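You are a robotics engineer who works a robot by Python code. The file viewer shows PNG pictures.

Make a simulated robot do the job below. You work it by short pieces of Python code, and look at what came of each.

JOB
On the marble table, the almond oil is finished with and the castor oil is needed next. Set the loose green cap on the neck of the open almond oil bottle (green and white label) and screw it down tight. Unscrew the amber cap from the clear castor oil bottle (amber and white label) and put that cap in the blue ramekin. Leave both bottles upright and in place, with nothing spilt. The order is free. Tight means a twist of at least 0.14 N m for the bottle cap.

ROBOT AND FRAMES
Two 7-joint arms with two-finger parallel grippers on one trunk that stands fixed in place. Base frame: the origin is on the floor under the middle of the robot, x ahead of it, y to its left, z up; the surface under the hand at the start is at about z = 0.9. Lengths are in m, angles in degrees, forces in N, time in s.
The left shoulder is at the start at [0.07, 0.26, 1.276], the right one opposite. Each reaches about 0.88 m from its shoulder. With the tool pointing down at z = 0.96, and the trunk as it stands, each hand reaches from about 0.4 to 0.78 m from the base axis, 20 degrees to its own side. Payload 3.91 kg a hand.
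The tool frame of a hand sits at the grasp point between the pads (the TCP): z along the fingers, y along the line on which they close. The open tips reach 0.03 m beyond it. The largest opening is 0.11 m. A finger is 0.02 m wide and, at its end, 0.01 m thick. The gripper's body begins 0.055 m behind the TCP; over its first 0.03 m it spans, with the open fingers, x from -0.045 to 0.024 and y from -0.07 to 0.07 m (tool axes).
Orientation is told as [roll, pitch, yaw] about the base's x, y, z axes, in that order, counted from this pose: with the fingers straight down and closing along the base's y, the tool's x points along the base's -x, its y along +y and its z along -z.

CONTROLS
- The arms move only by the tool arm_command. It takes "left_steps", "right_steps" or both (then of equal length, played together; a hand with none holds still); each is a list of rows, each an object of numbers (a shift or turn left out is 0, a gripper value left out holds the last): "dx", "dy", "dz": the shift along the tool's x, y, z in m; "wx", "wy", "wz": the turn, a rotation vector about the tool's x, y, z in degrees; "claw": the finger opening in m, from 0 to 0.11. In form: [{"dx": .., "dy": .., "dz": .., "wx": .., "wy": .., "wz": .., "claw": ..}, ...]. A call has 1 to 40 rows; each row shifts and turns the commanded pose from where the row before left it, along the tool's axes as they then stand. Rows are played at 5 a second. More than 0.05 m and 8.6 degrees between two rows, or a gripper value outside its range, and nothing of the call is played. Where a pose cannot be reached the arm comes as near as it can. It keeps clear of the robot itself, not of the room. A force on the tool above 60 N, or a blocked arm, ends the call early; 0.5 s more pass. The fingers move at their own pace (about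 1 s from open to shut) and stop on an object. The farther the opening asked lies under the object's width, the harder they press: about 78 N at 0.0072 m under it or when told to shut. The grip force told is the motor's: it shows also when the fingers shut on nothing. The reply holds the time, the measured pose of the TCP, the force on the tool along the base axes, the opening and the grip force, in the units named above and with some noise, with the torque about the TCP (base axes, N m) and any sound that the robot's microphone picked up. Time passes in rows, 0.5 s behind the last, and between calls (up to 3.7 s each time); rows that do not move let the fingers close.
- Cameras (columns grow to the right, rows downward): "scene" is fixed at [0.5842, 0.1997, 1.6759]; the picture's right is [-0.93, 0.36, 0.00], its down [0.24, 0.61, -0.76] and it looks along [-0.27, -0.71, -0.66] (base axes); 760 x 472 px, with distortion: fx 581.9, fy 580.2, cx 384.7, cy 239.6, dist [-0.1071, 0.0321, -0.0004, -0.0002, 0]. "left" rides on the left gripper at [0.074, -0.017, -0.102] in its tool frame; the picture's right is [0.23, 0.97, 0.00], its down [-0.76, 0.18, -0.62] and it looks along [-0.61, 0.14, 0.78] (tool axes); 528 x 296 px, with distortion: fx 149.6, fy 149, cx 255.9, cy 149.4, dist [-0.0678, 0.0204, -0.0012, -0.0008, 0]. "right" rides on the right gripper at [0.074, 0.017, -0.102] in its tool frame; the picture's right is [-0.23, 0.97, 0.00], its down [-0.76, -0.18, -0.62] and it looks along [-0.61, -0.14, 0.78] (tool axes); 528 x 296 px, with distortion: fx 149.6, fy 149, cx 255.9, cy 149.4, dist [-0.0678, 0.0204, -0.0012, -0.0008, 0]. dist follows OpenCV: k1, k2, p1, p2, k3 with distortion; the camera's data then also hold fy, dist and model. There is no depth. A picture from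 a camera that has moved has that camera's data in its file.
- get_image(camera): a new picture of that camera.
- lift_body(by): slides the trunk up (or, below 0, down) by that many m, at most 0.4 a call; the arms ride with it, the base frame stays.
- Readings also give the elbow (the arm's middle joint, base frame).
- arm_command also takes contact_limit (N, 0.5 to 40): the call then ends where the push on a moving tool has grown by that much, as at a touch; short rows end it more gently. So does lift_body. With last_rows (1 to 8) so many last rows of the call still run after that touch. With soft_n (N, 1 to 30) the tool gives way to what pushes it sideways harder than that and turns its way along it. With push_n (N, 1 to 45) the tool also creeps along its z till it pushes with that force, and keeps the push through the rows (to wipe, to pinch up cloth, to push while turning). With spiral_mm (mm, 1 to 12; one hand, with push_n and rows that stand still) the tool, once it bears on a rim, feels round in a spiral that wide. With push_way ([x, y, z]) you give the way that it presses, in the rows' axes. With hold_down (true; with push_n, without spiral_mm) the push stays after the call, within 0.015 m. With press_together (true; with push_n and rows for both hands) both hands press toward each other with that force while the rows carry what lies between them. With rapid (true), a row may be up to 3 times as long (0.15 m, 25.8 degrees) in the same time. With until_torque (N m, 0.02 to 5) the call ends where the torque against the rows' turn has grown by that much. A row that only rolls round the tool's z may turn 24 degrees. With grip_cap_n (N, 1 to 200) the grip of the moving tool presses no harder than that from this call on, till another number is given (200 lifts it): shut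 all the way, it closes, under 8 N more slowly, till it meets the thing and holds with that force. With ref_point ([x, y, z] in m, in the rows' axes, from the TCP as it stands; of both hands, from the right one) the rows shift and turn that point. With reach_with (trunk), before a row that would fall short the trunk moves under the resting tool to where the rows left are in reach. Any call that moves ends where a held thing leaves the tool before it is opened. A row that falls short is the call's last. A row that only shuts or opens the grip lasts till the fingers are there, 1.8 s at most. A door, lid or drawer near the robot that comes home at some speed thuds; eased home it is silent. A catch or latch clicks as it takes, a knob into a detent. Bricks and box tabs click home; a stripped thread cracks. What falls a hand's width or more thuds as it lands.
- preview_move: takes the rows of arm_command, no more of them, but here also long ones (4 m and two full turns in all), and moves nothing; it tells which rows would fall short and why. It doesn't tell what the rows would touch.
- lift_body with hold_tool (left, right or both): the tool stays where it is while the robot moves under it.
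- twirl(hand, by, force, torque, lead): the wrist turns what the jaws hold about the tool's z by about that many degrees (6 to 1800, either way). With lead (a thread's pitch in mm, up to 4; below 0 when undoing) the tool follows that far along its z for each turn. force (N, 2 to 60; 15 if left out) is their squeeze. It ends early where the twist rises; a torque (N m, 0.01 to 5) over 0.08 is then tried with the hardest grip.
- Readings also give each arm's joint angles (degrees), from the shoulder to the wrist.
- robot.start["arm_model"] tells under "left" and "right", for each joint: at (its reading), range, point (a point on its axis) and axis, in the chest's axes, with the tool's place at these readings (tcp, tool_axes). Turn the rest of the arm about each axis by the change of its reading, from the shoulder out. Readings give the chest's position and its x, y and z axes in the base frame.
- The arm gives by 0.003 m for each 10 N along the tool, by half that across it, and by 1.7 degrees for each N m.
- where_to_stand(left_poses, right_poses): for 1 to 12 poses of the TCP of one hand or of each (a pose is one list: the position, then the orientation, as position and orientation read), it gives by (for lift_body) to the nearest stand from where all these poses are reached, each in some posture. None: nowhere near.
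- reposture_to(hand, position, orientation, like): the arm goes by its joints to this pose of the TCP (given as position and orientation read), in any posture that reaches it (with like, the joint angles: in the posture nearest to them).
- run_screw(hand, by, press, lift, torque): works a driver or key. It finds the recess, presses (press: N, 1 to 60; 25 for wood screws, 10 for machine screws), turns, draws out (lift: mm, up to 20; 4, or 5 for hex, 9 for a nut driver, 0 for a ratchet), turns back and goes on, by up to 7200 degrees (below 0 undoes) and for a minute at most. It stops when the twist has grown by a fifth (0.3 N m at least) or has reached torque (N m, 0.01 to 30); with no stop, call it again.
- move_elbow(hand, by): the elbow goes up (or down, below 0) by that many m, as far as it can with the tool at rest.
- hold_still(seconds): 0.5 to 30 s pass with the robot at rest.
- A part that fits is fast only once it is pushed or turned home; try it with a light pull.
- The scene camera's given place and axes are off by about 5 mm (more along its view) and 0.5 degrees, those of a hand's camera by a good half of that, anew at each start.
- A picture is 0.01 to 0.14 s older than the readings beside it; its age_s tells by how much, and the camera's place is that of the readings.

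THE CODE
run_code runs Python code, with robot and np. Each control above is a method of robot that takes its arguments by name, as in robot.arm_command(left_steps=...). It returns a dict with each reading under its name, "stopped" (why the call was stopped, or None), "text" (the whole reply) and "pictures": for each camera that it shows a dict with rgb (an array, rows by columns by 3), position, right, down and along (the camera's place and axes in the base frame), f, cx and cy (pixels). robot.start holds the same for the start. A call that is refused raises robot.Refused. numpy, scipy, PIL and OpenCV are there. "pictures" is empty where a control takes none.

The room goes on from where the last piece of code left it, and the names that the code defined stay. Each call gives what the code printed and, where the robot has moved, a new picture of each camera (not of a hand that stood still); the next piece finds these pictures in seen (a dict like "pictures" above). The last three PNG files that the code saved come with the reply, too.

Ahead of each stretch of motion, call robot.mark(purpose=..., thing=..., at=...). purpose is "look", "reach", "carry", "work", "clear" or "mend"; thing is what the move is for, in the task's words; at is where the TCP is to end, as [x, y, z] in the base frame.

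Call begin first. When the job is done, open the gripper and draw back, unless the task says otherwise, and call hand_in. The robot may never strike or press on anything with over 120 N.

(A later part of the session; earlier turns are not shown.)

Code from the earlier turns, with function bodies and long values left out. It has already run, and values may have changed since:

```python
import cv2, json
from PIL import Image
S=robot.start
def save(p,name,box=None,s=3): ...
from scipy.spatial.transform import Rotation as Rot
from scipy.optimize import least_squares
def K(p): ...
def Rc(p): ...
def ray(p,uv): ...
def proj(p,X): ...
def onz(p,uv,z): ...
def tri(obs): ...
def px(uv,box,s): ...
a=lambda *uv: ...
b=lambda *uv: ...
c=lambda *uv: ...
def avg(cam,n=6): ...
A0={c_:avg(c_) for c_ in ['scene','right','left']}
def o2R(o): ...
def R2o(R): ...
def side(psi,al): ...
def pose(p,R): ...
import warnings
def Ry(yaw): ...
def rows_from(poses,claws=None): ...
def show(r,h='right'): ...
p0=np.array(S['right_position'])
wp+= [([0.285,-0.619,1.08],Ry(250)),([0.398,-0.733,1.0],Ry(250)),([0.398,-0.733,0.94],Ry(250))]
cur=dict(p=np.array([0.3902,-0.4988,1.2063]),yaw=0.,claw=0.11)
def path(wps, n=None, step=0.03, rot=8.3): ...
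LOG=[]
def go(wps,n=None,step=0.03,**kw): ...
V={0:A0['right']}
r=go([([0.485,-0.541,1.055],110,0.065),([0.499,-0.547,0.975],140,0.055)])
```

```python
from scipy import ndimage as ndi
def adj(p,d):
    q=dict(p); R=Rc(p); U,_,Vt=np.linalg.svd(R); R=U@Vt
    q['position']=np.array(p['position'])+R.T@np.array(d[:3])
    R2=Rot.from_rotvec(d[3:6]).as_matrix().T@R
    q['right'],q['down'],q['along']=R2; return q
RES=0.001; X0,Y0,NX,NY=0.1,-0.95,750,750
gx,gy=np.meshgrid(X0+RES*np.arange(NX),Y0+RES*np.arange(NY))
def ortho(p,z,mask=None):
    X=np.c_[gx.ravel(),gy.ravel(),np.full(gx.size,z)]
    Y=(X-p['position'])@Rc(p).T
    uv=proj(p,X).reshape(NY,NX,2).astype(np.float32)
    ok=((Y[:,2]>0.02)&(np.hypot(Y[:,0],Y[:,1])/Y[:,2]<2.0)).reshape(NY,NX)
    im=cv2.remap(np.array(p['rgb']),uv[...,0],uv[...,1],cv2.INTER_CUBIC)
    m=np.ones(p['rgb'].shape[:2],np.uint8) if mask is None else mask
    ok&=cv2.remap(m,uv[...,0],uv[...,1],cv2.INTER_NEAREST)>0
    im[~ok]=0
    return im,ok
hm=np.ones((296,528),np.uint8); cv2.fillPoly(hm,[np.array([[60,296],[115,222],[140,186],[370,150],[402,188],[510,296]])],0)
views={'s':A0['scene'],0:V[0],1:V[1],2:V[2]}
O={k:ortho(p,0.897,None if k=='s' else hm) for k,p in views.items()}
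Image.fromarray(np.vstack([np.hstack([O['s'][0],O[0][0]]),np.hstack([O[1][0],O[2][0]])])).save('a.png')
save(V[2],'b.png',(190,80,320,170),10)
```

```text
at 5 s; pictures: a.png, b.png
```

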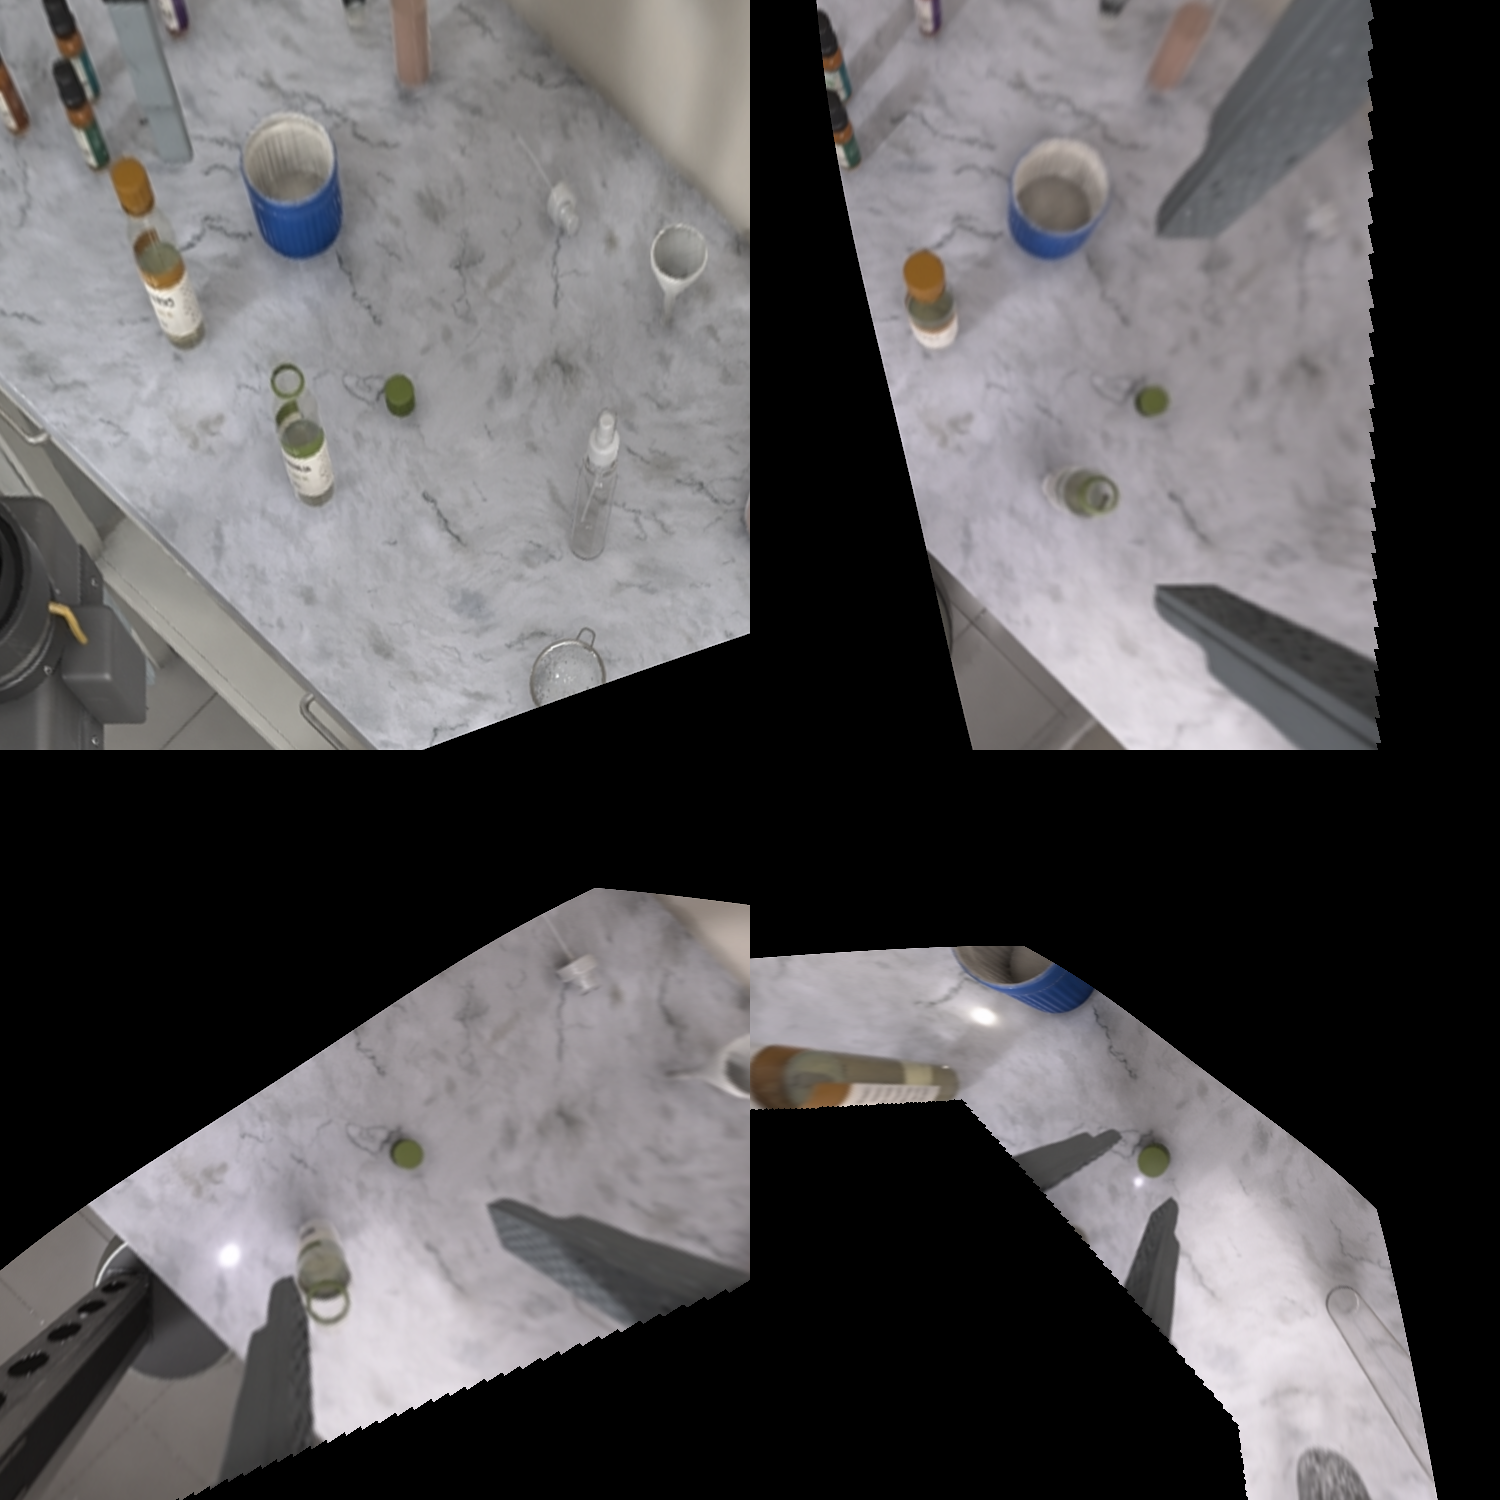

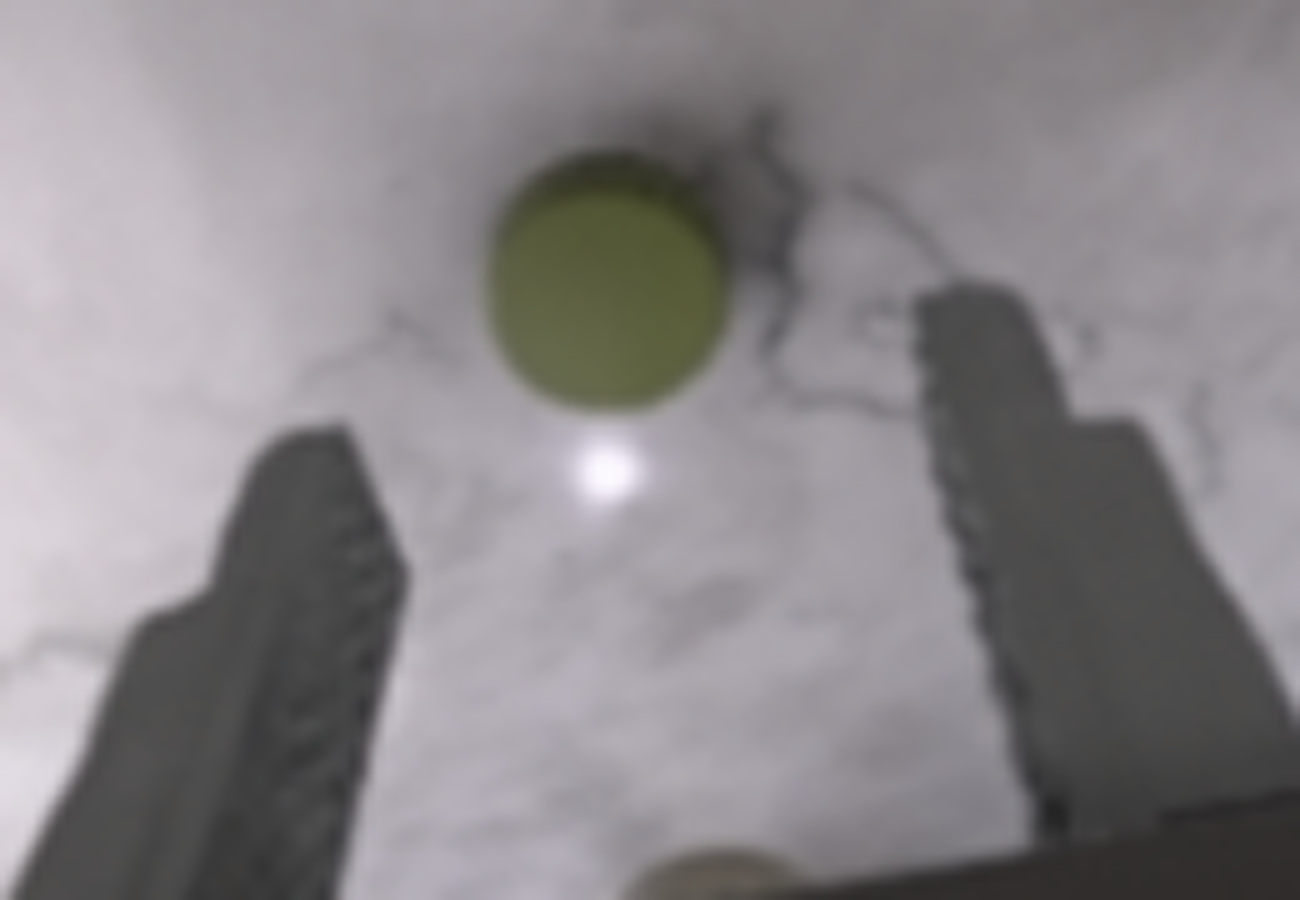

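```python
OBJ=[(0.4147,-0.462,0.024,1.025),(0.2853,-0.6187,0.024,1.025),(0.499,-0.547,0.018,0.915),(0.398,-0.733,0.048,0.945),(0.69,-0.41,0.022,1.03),(0.665,-0.735,0.03,0.925),(0.775,-0.67,0.04,0.95),(0.665,-0.26,0.05,0.94),(0.515,-0.88,0.025,1.02),(0.2,-0.79,0.018,0.98),(0.12,-0.82,0.018,0.98),(0.19,-0.86,0.018,0.98),(0.28,-0.925,0.018,0.98)]
def cyl(x,y,r,z0,z1,n=48):
    t=np.linspace(0,2*np.pi,n,endpoint=False)
    return np.vstack([np.c_[x+r*np.cos(t),y+r*np.sin(t),np.full(n,z)] for z in (z0,z1)])
TP={0:(np.array(S['right_position']),o2R(S['right_orientation']),0.11)}
for i in (1,2): TP[i]=(np.array(LOG[i-1]['right_position']),o2R(LOG[i-1]['right_orientation']),LOG[i-1]['right_gripper_width'])
def mkmask(k,p):
    m=np.ones((472,760),np.uint8) if k=='s' else hm.copy()
    sets=[cyl(x,y,r,0.897,z) for x,y,r,z in OBJ]
    tp,R,w=TP[0 if k=='s' else k]
    for s in (-1,1):
        sets.append(np.array([tp+R@[x,s*(w/2+y),z] for x in (-.014,.014) for y in (-.003,.025) for z in (-.056,.034)]))
    for X in sets:
        Y=(X-p['position'])@Rc(p).T; ok=(Y[:,2]>0.01)&(np.hypot(Y[:,0],Y[:,1])/np.abs(Y[:,2])<2.3)
        if ok.sum()>3: cv2.fillConvexPoly(m,cv2.convexHull(proj(p,X[ok]).astype(np.int32)),0)
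    return m
tab=((gx-0.478)*0.70-(gy+0.193)*0.714); tab=(tab>0.015)&(tab<0.58)
def band(im,ok):
    g=np.log(im.astype(np.float32).mean(2)+5); ok=ok&tab&(im.min(2)<240); w=ok.astype(np.float32)
    f=lambda s: ndi.gaussian_filter(g*w,s)/np.maximum(ndi.gaussian_filter(w,s),1e-3)
    return ((f(1.5)-f(7))*w).astype(np.float32),ok
cal=dict(h=np.zeros(6),s=np.zeros(6),z=0.897,v={})
def cam(k,c=None,p=None):
    c=c or cal; p=p or views[k]
    return adj(p,c['s']) if k=='s' else adj(p,c['h']+c['v'].get(k,np.zeros(6)))
def match(sr=8,hw=18):
    C={k:cam(k) for k in views}
    B={k:band(*ortho(C[k],cal['z'],mkmask(k,C[k]))) for k in views}
    ks=list(views); M=[]
    for i,k1 in enumerate(ks):
        for k2 in ks[i+1:]:
            (g1,o1),(g2,o2)=B[k1],B[k2]; L=[]
            for y in range(40,NY-40,18):
                for x in range(40,NX-40,18):
                    sl=np.s_[y-hw:y+hw+1,x-hw:x+hw+1]
                    if o1[sl].mean()<0.97 or o2[sl].mean()<0.97 or g1[sl].std()<0.008: continue
                    cc=cv2.matchTemplate(g2[y-hw-sr:y+hw+sr+1,x-hw-sr:x+hw+sr+1],g1[sl],cv2.TM_CCOEFF_NORMED)
                    v,u=np.unravel_index(cc.argmax(),cc.shape)
                    if cc.max()<0.82 or min(u,v)==0 or max(u,v)==2*sr: continue
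                    n=cc[v-1:v+2,u-1:u+2]; g=np.array([n[1,2]-n[1,0],n[2,1]-n[0,1]])/2
                    H=np.array([[n[1,2]+n[1,0]-2*n[1,1],(n[2,2]+n[0,0]-n[0,2]-n[2,0])/4],[0,n[2,1]+n[0,1]-2*n[1,1]]]);H[1,0]=H[0,1]
                    if np.linalg.eigvalsh(-H).min()<0.012: continue
                    d=np.array([u-sr,v-sr])-np.linalg.solve(H,g)
                    X=np.array([X0+RES*x,Y0+RES*y,cal['z']])
                    L.append(np.r_[proj(C[k1],X)[0],proj(C[k2],X+np.r_[d*RES,0])[0]])
            if L: M.append((k1,k2,np.array(L)))
    return M
def und(p,uv):
    x=cv2.undistortPointsIter(np.array(uv,float).reshape(-1,1,2),K(p),np.array(p['dist']),None,None,(3,100,1e-10))[:,0]
    return np.c_[x,np.ones(len(x))]
def solve(M,extra=None):
    hk=[k for k in views if k!='s']
    U=[(k1,k2,und(views[k1],L[:,:2]),und(views[k2],L[:,2:])) for k1,k2,L in M]
    def un(x): return dict(h=x[:6],s=x[6:12],z=x[12],v={k:x[13+6*i:19+6*i] for i,k in enumerate(hk)})
    def res(x):
        c=un(x); C={k:cam(k,c) for k in views}; out=[]
        def hit(k,u):
            d=u@Rc(C[k]); o=C[k]['position']; return (o+d*((c['z']-o[2])/d[:,2])[:,None])[:,:2]
        for k1,k2,u1,u2 in U:
            e=(hit(k1,u1)-hit(k2,u2)).ravel()/0.0005
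            out.append(np.sign(e)*np.sqrt(np.log1p(e**2)))
        out+=[x[:3]/0.002,x[3:6]/0.005,x[6:9]/0.005,x[9:12]/0.008]
        for k in hk: out+=[c['v'][k][:3]/0.0005,c['v'][k][3:]/0.0015]
        if extra: out.append(extra(c))
        return np.concatenate(out)
    x0=np.r_[cal['h'],cal['s'],cal['z'],np.concatenate([cal['v'].get(k,np.zeros(6)) for k in hk])]
    s=least_squares(res,x0,x_scale=1e-3); cal.update(un(s.x))
    sd=np.sqrt(np.diag(np.linalg.inv(s.jac.T@s.jac)))
    print('n',[(a_,b_,len(L)) for a_,b_,L in M],'rms',np.sqrt(np.mean(s.fun**2)))
    print(cal,'\nsd',sd[:13])
for it in range(2): M=match(); solve(M)
```

```text
n [('s', 0, 289), ('s', 1, 237), ('s', 2, 89), (0, 1, 136), (0, 2, 31), (1, 2, 44)] rms 0.503668115887615
{'h': array([ 0.0016,  0.0026,  0.0011, -0.002 ,  0.0039,  0.0023]), 's': array([-0.0015, -0.0012,  0.008 , -0.0015, -0.002 , -0.0085]), 'z': np.float64(0.9003563610783683), 'v': {0: array([ 0.0003,  0.0001, -0.0003, -0.0015,  0.0021,  0.0003]), 1: array([-0.0004, -0.0001,  0.0002,  0.0003, -0.0002,  0.0002]), 2: array([ 0.0003,  0.0002,  0.0001,  0.0011, -0.0015, -0.0004])}} 
sd [0.0006 0.0013 0.0015 0.0009 0.0023 0.0028 0.0025 0.0016 0.0025 0.0004 0.0026 0.0023 0.0021]
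n [('s', 0, 281), ('s', 1, 228), ('s', 2, 99), (0, 1, 163), (0, 2, 78), (1, 2, 41)] rms 0.5016399564085465
{'h': array([ 0.0015,  0.0025,  0.0011, -0.0021,  0.0041,  0.0024]), 's': array([-0.0014, -0.0013,  0.0079, -0.0016, -0.002 , -0.0086]), 'z': np.float64(0.900267910910263), 'v': {0: array([ 0.0003,  0.    , -0.0002, -0.0018,  0.002 ,  0.0002]), 1: array([-0.0005, -0.0001,  0.0002,  0.0005, -0.0002,  0.0002]), 2: array([ 0.0003,  0.0002,  0.0001,  0.0011, -0.0014, -0.0002])}} 
sd [0.0006 0.0013 0.0015 0.0009 0.0023 0.0028 0.0025 0.0015 0.0025 0.0003 0.0026 0.0023 0.0021]
at 5 s; pictures: none, as the robot has not moved
```

```python
def edgepts(p,c0,kind,rmax,n=72):
    im=np.array(p['rgb']).astype(float)
    g=(im[...,1]-im[...,2]) if kind=='g' else (im[...,0]-im[...,2])
    bl=im[...,2]; out=[]
    for t in np.linspace(0,2*np.pi,n,endpoint=False):
        s=np.arange(0,rmax,0.05); u=c0[0]+s*np.cos(t); v=c0[1]+s*np.sin(t)
        pb=ndi.map_coordinates(bl,[v,u],order=3,mode='nearest')
        d=np.gradient(ndi.gaussian_filter1d(pb,6)); i=d.argmax()
        out.append([u[i],v[i],d[i]*20])
    return np.array(out)
def sil_res(p,X,E):
    h=cv2.convexHull(proj(p,X).astype(np.float32),returnPoints=False)[:,0]
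    H=proj(p,X)[h]; T=np.roll(H,-1,0)-H; N=np.c_[T[:,1],-T[:,0]]; N/=np.linalg.norm(N,axis=1)[:,None]+1e-12
    N*=np.sign(((H-H.mean(0))*N).sum(1))[:,None]
    return ((E[:,None,:2]-H[None])*N[None]).sum(2).max(1)
Eg={k:edgepts(views[k],proj(cam(k),[0.499,-0.547,0.908])[0],'g',{'s':12,0:8,1:11,2:17}[k]) for k in views}
for ks in (['s',0,1,2],[2],[1],[0],['s']):
    f=lambda x:np.concatenate([sil_res(cam(k),cyl(x[0],x[1],x[2],cal['z'],x[3]),Eg[k]) for k in ks]+([[(x[3]-gc[3])*1e4]] if len(ks)==1 else []))
    s=least_squares(f,[0.499,-0.547,0.015,0.914],x_scale=1e-3,loss='soft_l1',f_scale=0.3,diff_step=1e-5); print(ks,s.x,np.std(s.fun))
    if len(ks)>1: gc=s.x
def overlay(p,sets,name,box,s):
    im=cv2.resize(np.array(p['rgb'])[box[1]:box[3],box[0]:box[2]],None,fx=s,fy=s,interpolation=cv2.INTER_CUBIC)
    for X in sets:
        for uv in proj(p,X):
            q=(uv-box[:2]+.5)*s-.5; cv2.circle(im,(int(round(q[0])),int(round(q[1]))),2,(255,0,0),-1)
    Image.fromarray(im).save(name)
def fing(tp,R,w): return np.array([tp+R@[x,s*(w/2+y),z] for s in (-1,1) for x in (-.01,.01) for y in (0,) for z in np.linspace(-.02,.03,11)])
overlay(cam(2),[cyl(gc[0],gc[1],gc[2],cal['z'],gc[3]),fing(*TP[2])],'a.png',(190,80,320,170),10)
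print('ring',tri([(cam('s'),px((860,274),(265,255),12)),(cam(0),b(943,545)[1]),(cam(1),px((865,367),(0,0),3))]))
print('acap',tri([(cam('s'),px((385,168),(345,185),12)),(cam(0),b(278,224)[1]),(cam(2),px((1455,708),(0,0),3))]))
```

```text
['s', 0, 1, 2] [ 0.5022 -0.5437  0.0141  0.9136] 0.884223227870645
[2] [ 0.5023 -0.5435  0.0141  0.9136] 1.6297667914944982
[1] [ 0.5023 -0.5438  0.014   0.9136] 0.1341416266748875
[0] [ 0.5022 -0.5439  0.0139  0.9136] 0.1390306652827946
['s'] [ 0.502  -0.5437  0.0143  0.9136] 0.546517514290002
ring (array([ 0.4174, -0.4596,  1.0081]), [array([-0.1,  0.1]), array([-0.4, -0.3]), array([-0.1,  0.6])])
acap (array([ 0.2908, -0.6149,  1.0254]), [array([ 0.1, -0.1]), array([-0.2,  0.1]), array([-1.2, -0.3])])
at 5 s; pictures: a.png
```

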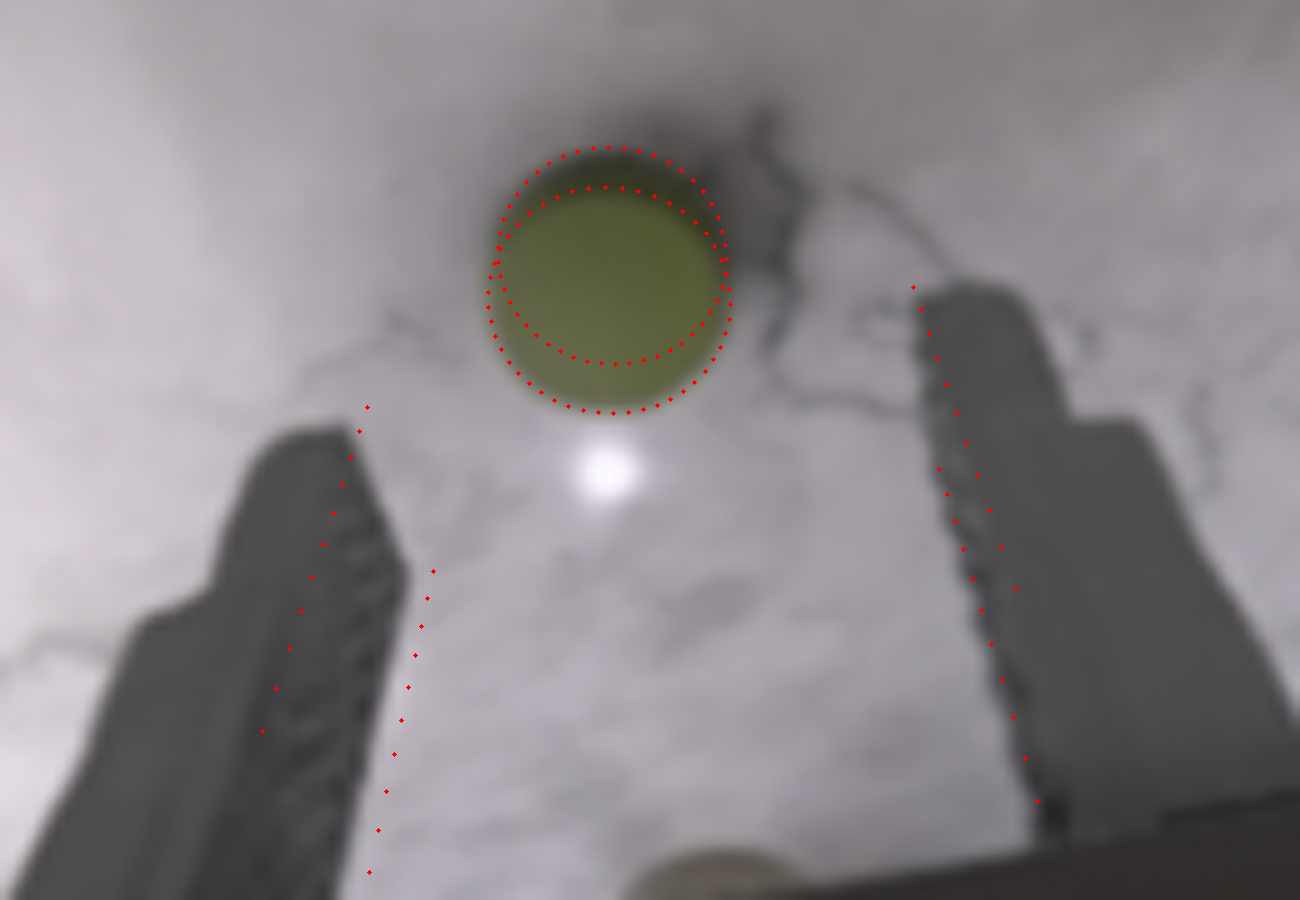

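```python
def toolcam(k,c=None):
    c=c or cal
    tp,R,w=TP[k]; q=dict(views[k]); q['position']=R.T@(views[k]['position']-tp)
    for a_ in ('right','down','along'): q[a_]=R.T@views[k][a_]
    return q
for k in (0,1,2): q=toolcam(k); print(q['position'],Rc(q).ravel())
I3=np.eye(3)
overlay(adj(toolcam(0),cal['h']),[fing(np.zeros(3),I3,0.11)],'a.png',(165,90,345,185),8)
overlay(adj(toolcam(1),cal['h']),[fing(np.zeros(3),I3,0.085)],'b.png',(165,90,345,185),8)
overlay(adj(toolcam(2),cal['h']),[fing(np.zeros(3),I3,0.055)],'c.png',(165,90,345,185),8)
```

```text
[ 0.0731  0.0174 -0.101 ] [-0.2275  0.9738 -0.0006 -0.7635 -0.1788 -0.6206 -0.6044 -0.1406  0.7841]
[ 0.0731  0.0173 -0.1012] [-0.226   0.9742  0.0005 -0.7616 -0.1763 -0.6236 -0.6074 -0.1412  0.7819]
[ 0.0737  0.0156 -0.102 ] [-0.2294  0.9733 -0.0003 -0.7616 -0.1797 -0.6226 -0.6061 -0.1426  0.7825]
at 5 s; pictures: a.png, b.png, c.png
```

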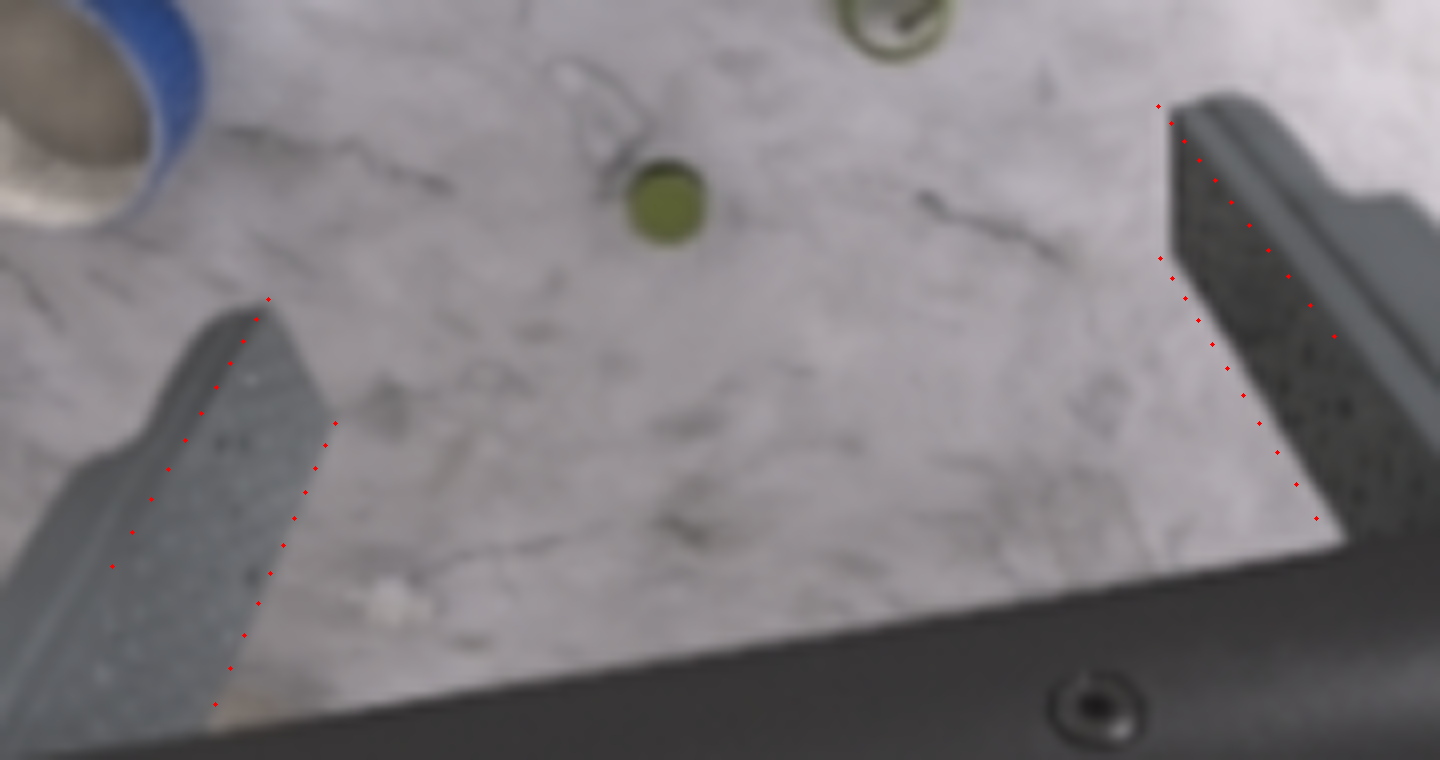

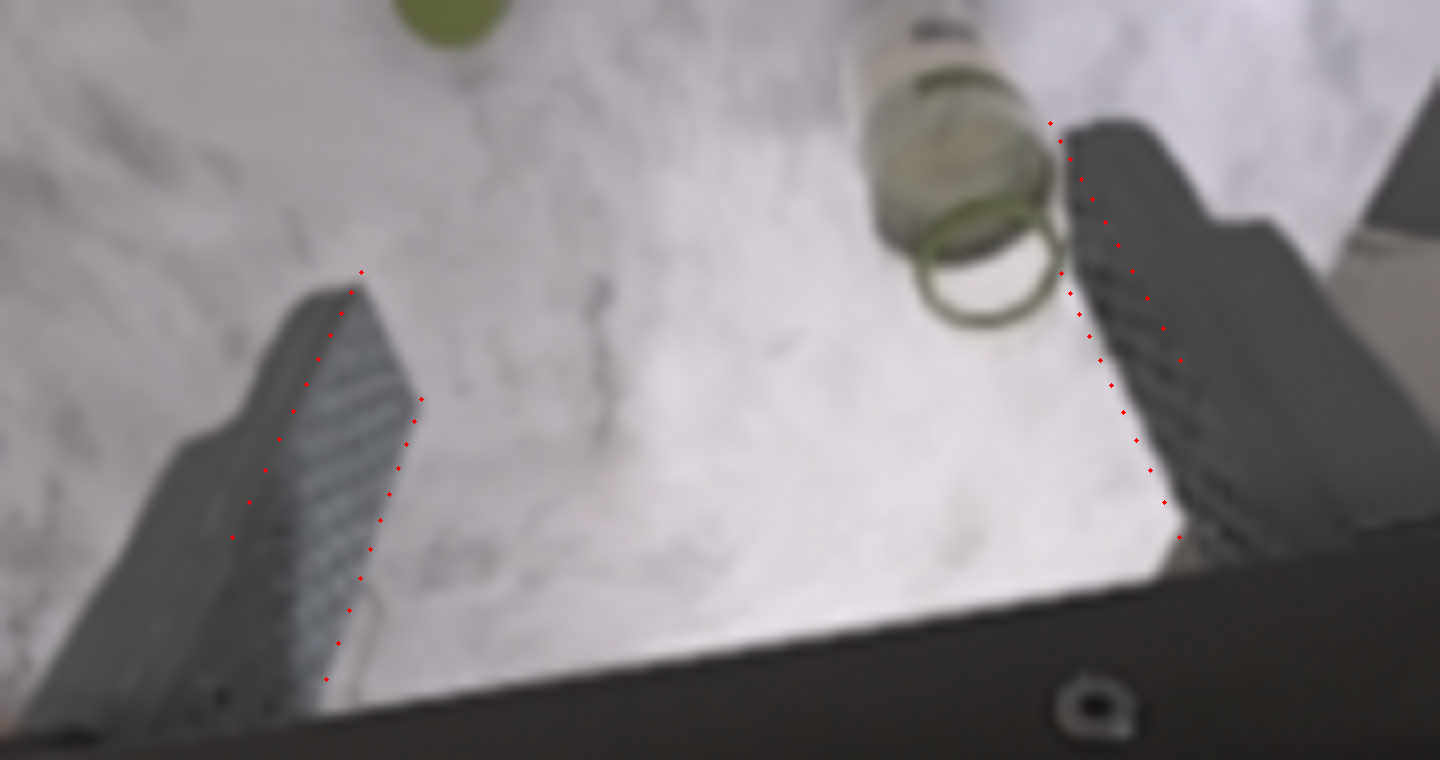

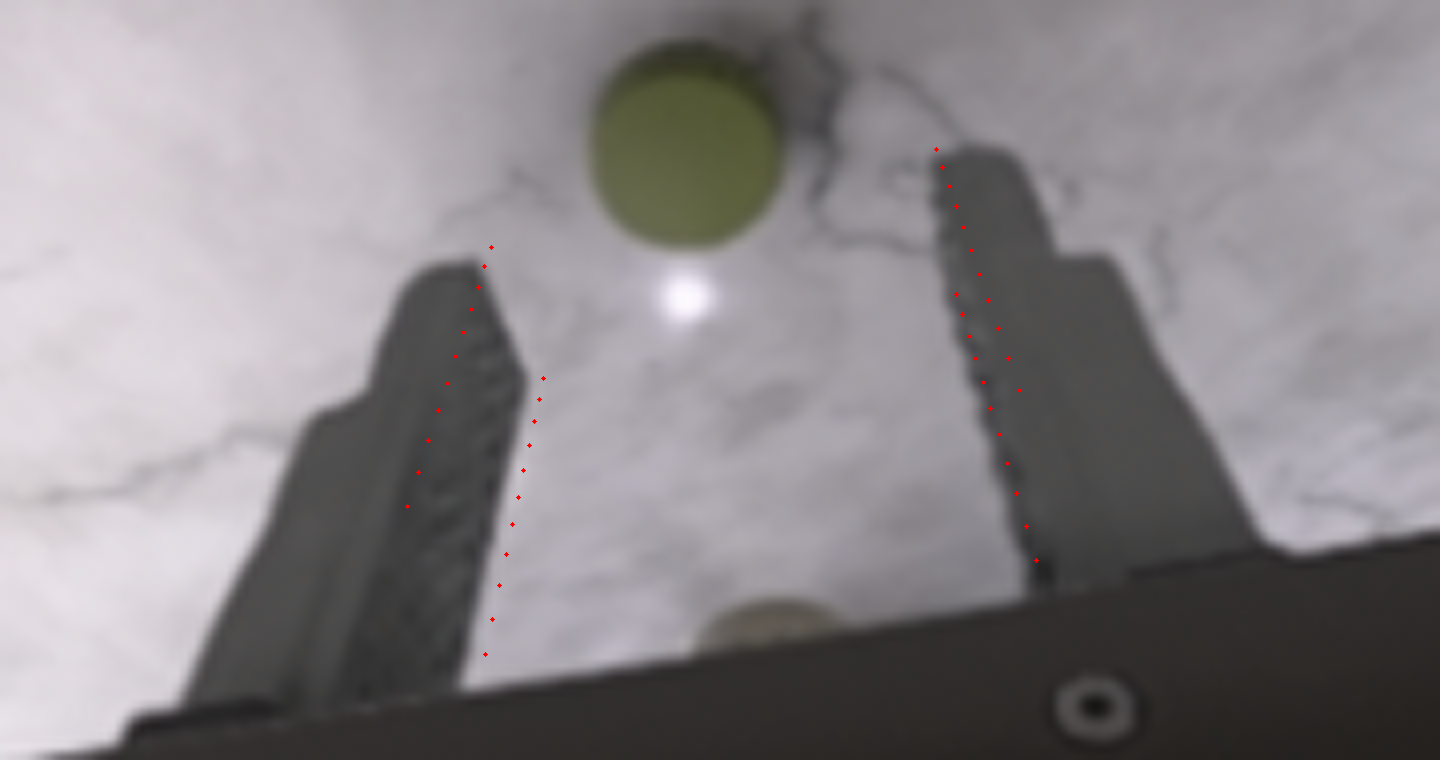

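```python
Rm=np.mean([Rc(toolcam(k)) for k in (0,1,2)],0); U_,_,Vt_=np.linalg.svd(Rm); Rm=U_@Vt_
pm=np.array([0.0737,0.0172,-0.1017])
def toolpose(p):
    R=Rc(p).T@Rm; return np.array(p['position'])-R@pm,R
def tcam(p,c=None):
    q=dict(p); q['position']=pm; q['right'],q['down'],q['along']=Rm; return adj(q,(c or cal)['h'])
for k in (0,1,2):
    tp,R=toolpose(views[k]); print(k,tp,R2o(R)); TP[k]=(tp,R,TP[k][2])
FC=[(0.11,-1,1,(267,303)),(0.11,-1,-1,(334,421)),(0.11,1,1,(1169,111)),(0.11,1,-1,(1172,255)),(0.085,-1,1,(361,283)),(0.085,-1,-1,(421,402)),(0.085,1,1,(1062,132)),(0.085,1,-1,(1071,274)),(0.055,-1,1,(478,258)),(0.055,-1,-1,(528,379)),(0.055,1,1,(932,156))]
def fres(c,ret=False):
    q=tcam(views[0],c)
    e=np.array([proj(q,[sx*0.0094,sy*(w/2+0.0005),0.0297])[0]-px(uv,(165,90),8) for w,sy,sx,uv in FC])
    if ret: return e
    return np.r_[e.mean(0)/0.3,(e-e.mean(0)).ravel()/1.5]
print(fres(cal,True).T)
solve(M,fres); print(fres(cal,True).T)
f=lambda x:np.concatenate([sil_res(cam(k),cyl(x[0],x[1],x[2],cal['z'],x[3]),Eg[k]) for k in views])
gc=least_squares(f,gc,x_scale=1e-3,loss='cauchy',f_scale=0.3,diff_step=1e-5).x; print(gc)
print('ring',tri([(cam('s'),px((860,274),(265,255),12)),(cam(0),b(943,545)[1]),(cam(1),px((865,367),(0,0),3))]))
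```

```text
0 [ 0.3906 -0.4985  1.2054] [-0.0442  0.0127  0.0085]
1 [ 0.4399 -0.5185  1.1093] [ 0.0429 -0.0849 69.8969]
2 [ 0.4988 -0.5457  0.9754] [ -0.0982  -0.328  140.0944]
[[ 0.6402  0.0452 -0.6439 -0.7641  0.1951 -0.1852 -0.8438 -0.7136 -0.3921 -0.3836 -0.6287]
 [-0.041  -0.2552 -0.1175 -0.3261 -0.0887 -0.0557  0.0682 -0.2311 -0.0957  0.1394  0.4277]]
n [('s', 0, 281), ('s', 1, 228), ('s', 2, 99), (0, 1, 163), (0, 2, 78), (1, 2, 41)] rms 0.49905382254054165
{'h': array([ 0.0012,  0.0023,  0.0015, -0.0022,  0.0045,  0.0017]), 's': array([-0.001 , -0.0011,  0.0085, -0.0016, -0.0027, -0.0092]), 'z': np.float64(0.8999646258477445), 'v': {0: array([ 0.0004,  0.    , -0.0002, -0.0018,  0.0022,  0.0002]), 1: array([-0.0004, -0.0001,  0.0002,  0.0005, -0.0001,  0.0002]), 2: array([ 0.0004,  0.0001, -0.    ,  0.0012, -0.0012, -0.0002])}} 
sd [0.0004 0.0004 0.0008 0.0009 0.0022 0.0025 0.0023 0.0008 0.0023 0.0003 0.0024 0.0021 0.0009]
[[ 0.7029  0.1121 -0.2274 -0.3941  0.2951 -0.0858 -0.4668 -0.3771 -0.2457 -0.244  -0.3002]
 [ 0.0109 -0.166  -0.0343 -0.2017 -0.0342  0.0371  0.1467 -0.1114 -0.0378  0.2364  0.5009]]
[ 0.5024 -0.5436  0.014   0.9134]
ring (array([ 0.4175, -0.4597,  1.0078]), [array([-0.1,  0.1]), array([-0.4, -0.3]), array([-0.1,  0.6])])
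at 5 s; pictures: none, as the robot has not moved
```

```python
def truetool(k):
    q=cam(k); t=tcam(views[k]); R=Rc(q).T@Rc(t); return q['position']-R@t['position'],R
tp,R=truetool(2); print(tp,R2o(R))
tip=tp+R@[0,0,0.025]
tgt=cur['p']+np.r_[gc[:2]-tip[:2],0.9322-tp[2]]; print(tgt)
r=go([(tgt,140,0.042)],step=0.011)
V[3]=avg('right'); views[3]=V[3]; TP[3]=toolpose(V[3])+(0.042,); print(TP[3][0],R2o(TP[3][1]))
E=edgepts(V[3],proj(cam(3),[gc[0],gc[1],0.908])[0],'g',22)
s=least_squares(lambda x:sil_res(cam(3),cyl(x[0],x[1],gc[2],0.9,gc[3]),E),gc[:2],x_scale=1e-3,loss='cauchy',f_scale=0.3,diff_step=1e-5)
print(s.x,'in tool',TP[3][1].T@(np.r_[s.x,0.9]-TP[3][0]))
overlay(cam(3),[cyl(gc[0],gc[1],gc[2],cal['z'],gc[3]),fing(*TP[3])],'a.png',(190,90,320,180),10)
```

```text
[ 0.4986 -0.5459  0.9754] [ -0.1427  -0.2452 140.0587]
[ 0.5028 -0.5448  0.9318]
stopped: None
clock: 6.5
right_position: [0.5037, -0.5447, 0.9313]
right_orientation: [-0.1, -0.2, 140.2]
right_ft_force: [-0.2, -0.2, 0.1]
right_ft_torque: [-0.02, -0.01, -0.03]
right_gripper_width: 0.0419
right_grasp_force: 0.1
right_joint angles: [-63.3, 137.4, 6.8, 86.6, -26.1, 22.6, -7.6]
right_elbow: [0.3348, -0.515, 1.3743]
right joints allow a turn about the tool's z of: [180.0, -170.0]
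trunk travel left (down, up): [-0.786, 0.154]
chest position: [-0.0002, 0.0002, 1.2764]
[ 0.5043 -0.5442  0.9318] [ -0.1652  -0.2524 140.113 ]
[ 0.503  -0.5433] in tool [-0.0015  0.0003  0.0318]
at 6 s; pictures: scene, right, a.png
```

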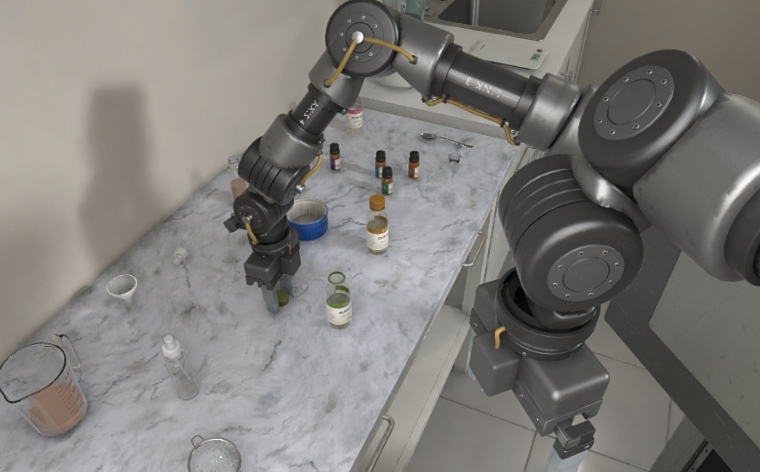

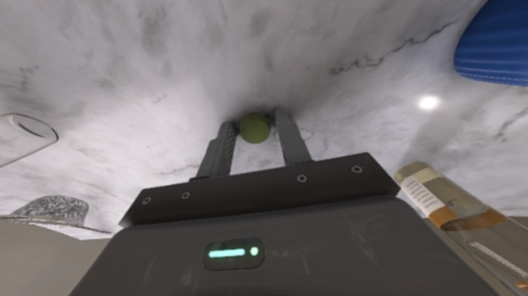

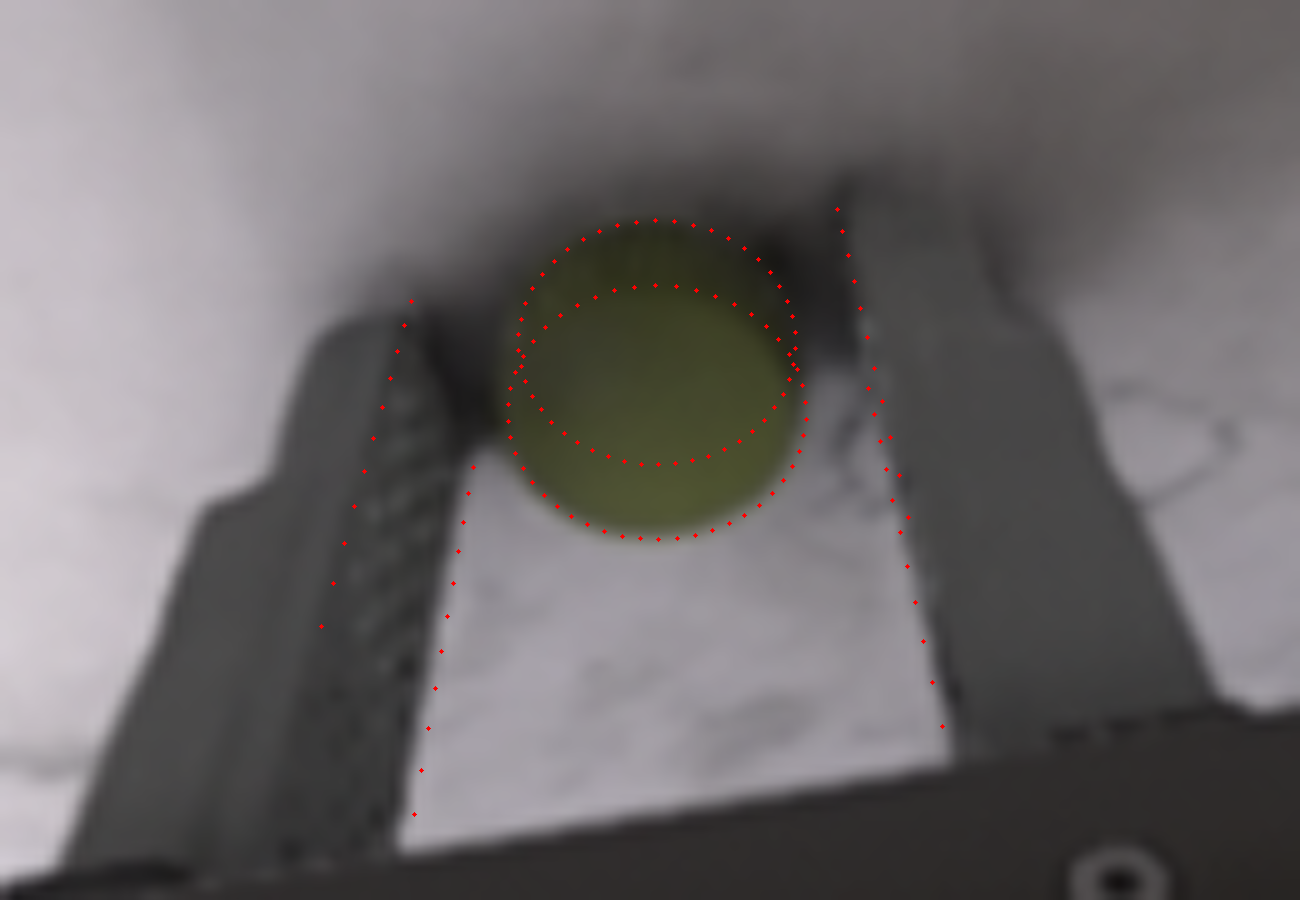

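```python
robot.mark(purpose='reach',thing='loose green cap',at=[0.5024,-0.5436,0.932])
r=robot.arm_command(right_steps=[dict(dx=-0.0014,claw=0.036),dict(claw=0.0),dict(claw=0.0)],grip_cap_n=45); LOG.append(r); show(r)
cur['p']=cur['p']+Ry(140)@[-0.0014,0,0]; cur['claw']=0.
V[4]=avg('right'); print(toolpose(V[4])[0],R2o(toolpose(V[4])[1]))
overlay(tcam(V[4]),[cyl(0,0,0.014,0.0316,0.0182)],'a.png',(190,90,320,180),10)
```

```text
stopped: None
clock: 7.7
right_position: [0.5008, -0.5443, 0.9323]
right_orientation: [-0.2, -0.3, 140.3]
right_ft_force: [0.7, 0.5, 0.2]
right_mean force: [-0.32, 0.11, -0.25]
right_ft_torque: [-0.01, 0.01, -0.04]
right_gripper_width: 0.0275
right_grasp_force: 46.0
right_joint angles: [-63.2, 137.2, 6.7, 86.8, -26.1, 22.5, -7.6]
right_elbow: [0.3346, -0.5156, 1.3769]
right joints allow a turn about the tool's z of: [180.0, -170.0]
trunk travel left (down, up): [-0.786, 0.154]
chest position: [-0.0002, 0.0004, 1.2764]
[ 0.5035 -0.5443  0.9325] [ -0.1999  -0.2964 140.1757]
at 8 s; pictures: scene, right, a.png
```

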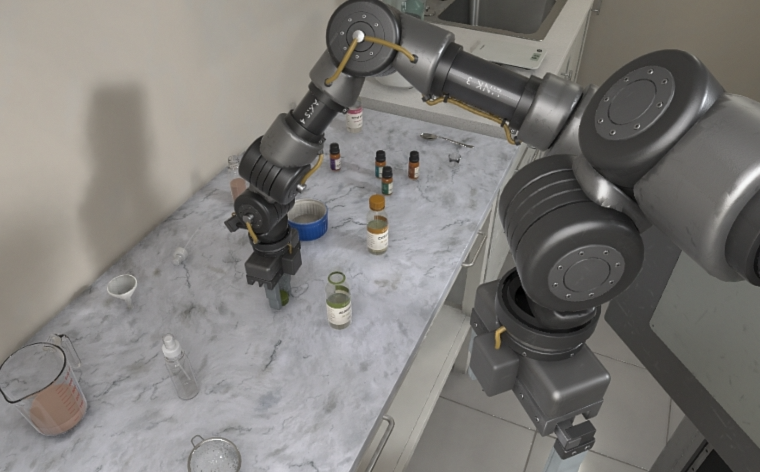

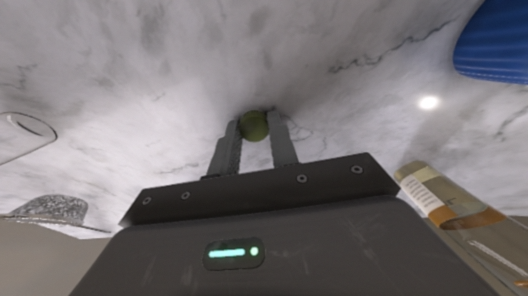

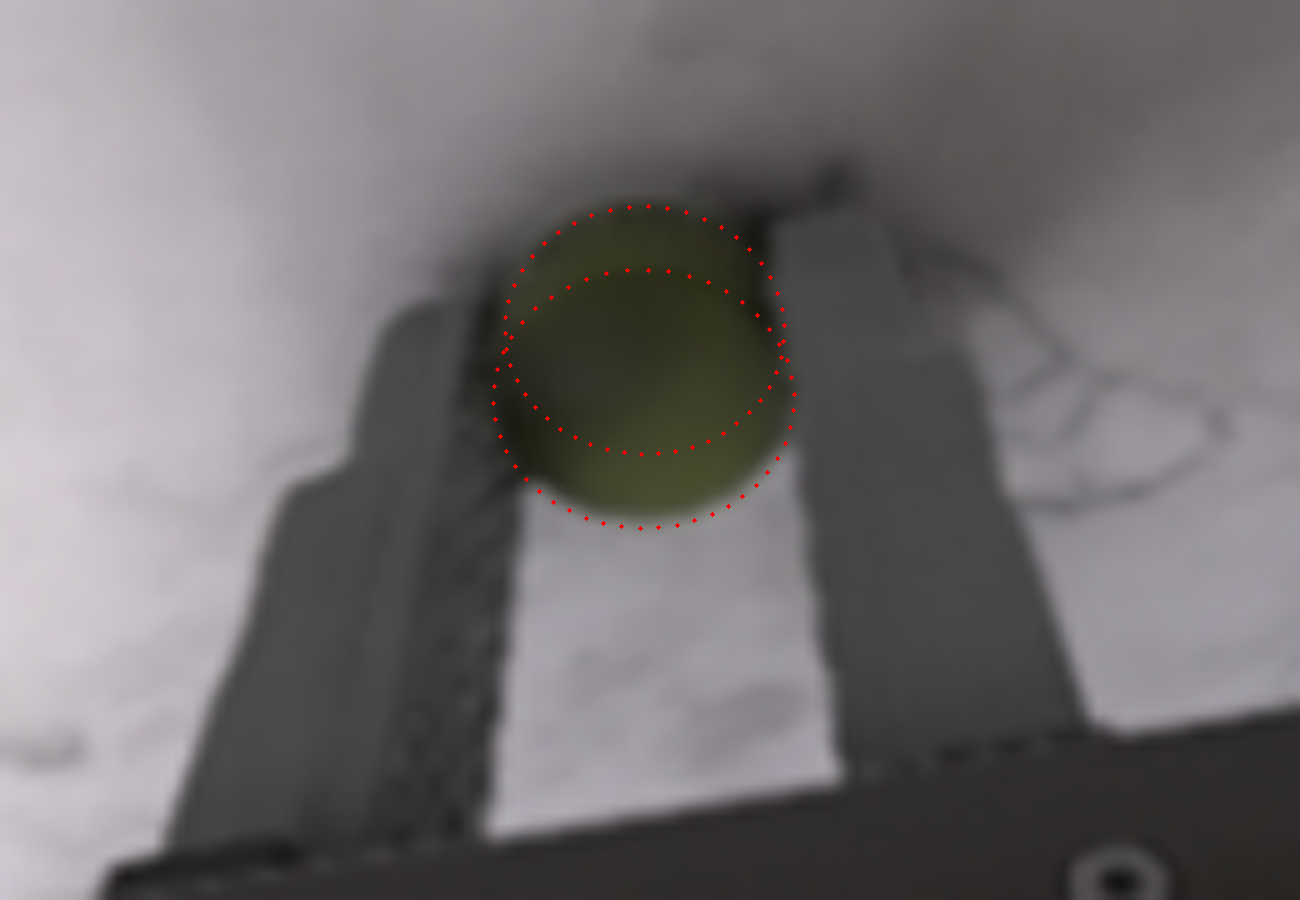

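```python
robot.mark(purpose='carry',thing='green cap to the neck of the almond oil bottle',at=[0.4175,-0.4597,1.048])
r=go([([0.498,-0.540,1.02],180,0),([0.465,-0.507,1.088],230,0),([0.4172,-0.4602,1.078],285,0)])
V[5]=avg('right'); V['s5']=avg('scene'); print(toolpose(V[5])[0],R2o(toolpose(V[5])[1]))
save(V[5],'a.png',(190,80,320,170),10)
save(V['s5'],'b.png',(295,225,385,335),10)
```

```text
stopped: None
clock: 11.7
right_position: [0.418, -0.4609, 1.0776]
right_orientation: [0.0, -0.1, -75.0]
right_ft_force: [-0.9, 1.0, -0.4]
right_ft_torque: [0.03, 0.01, 0.0]
right_gripper_width: 0.0275
right_grasp_force: 46.3
right_joint angles: [-31.5, 133.8, 8.4, 119.4, -46.1, 17.7, -142.5]
right_elbow: [0.2362, -0.5313, 1.4851]
right joints allow a turn about the tool's z of: [310.0, -30.0]
trunk travel left (down, up): [-0.786, 0.154]
chest position: [-0.0001, -0.0002, 1.2753]
[ 0.417  -0.4603  1.0777] [ -0.0088  -0.2421 -74.8803]
at 12 s; pictures: scene, right, a.png, b.png
```

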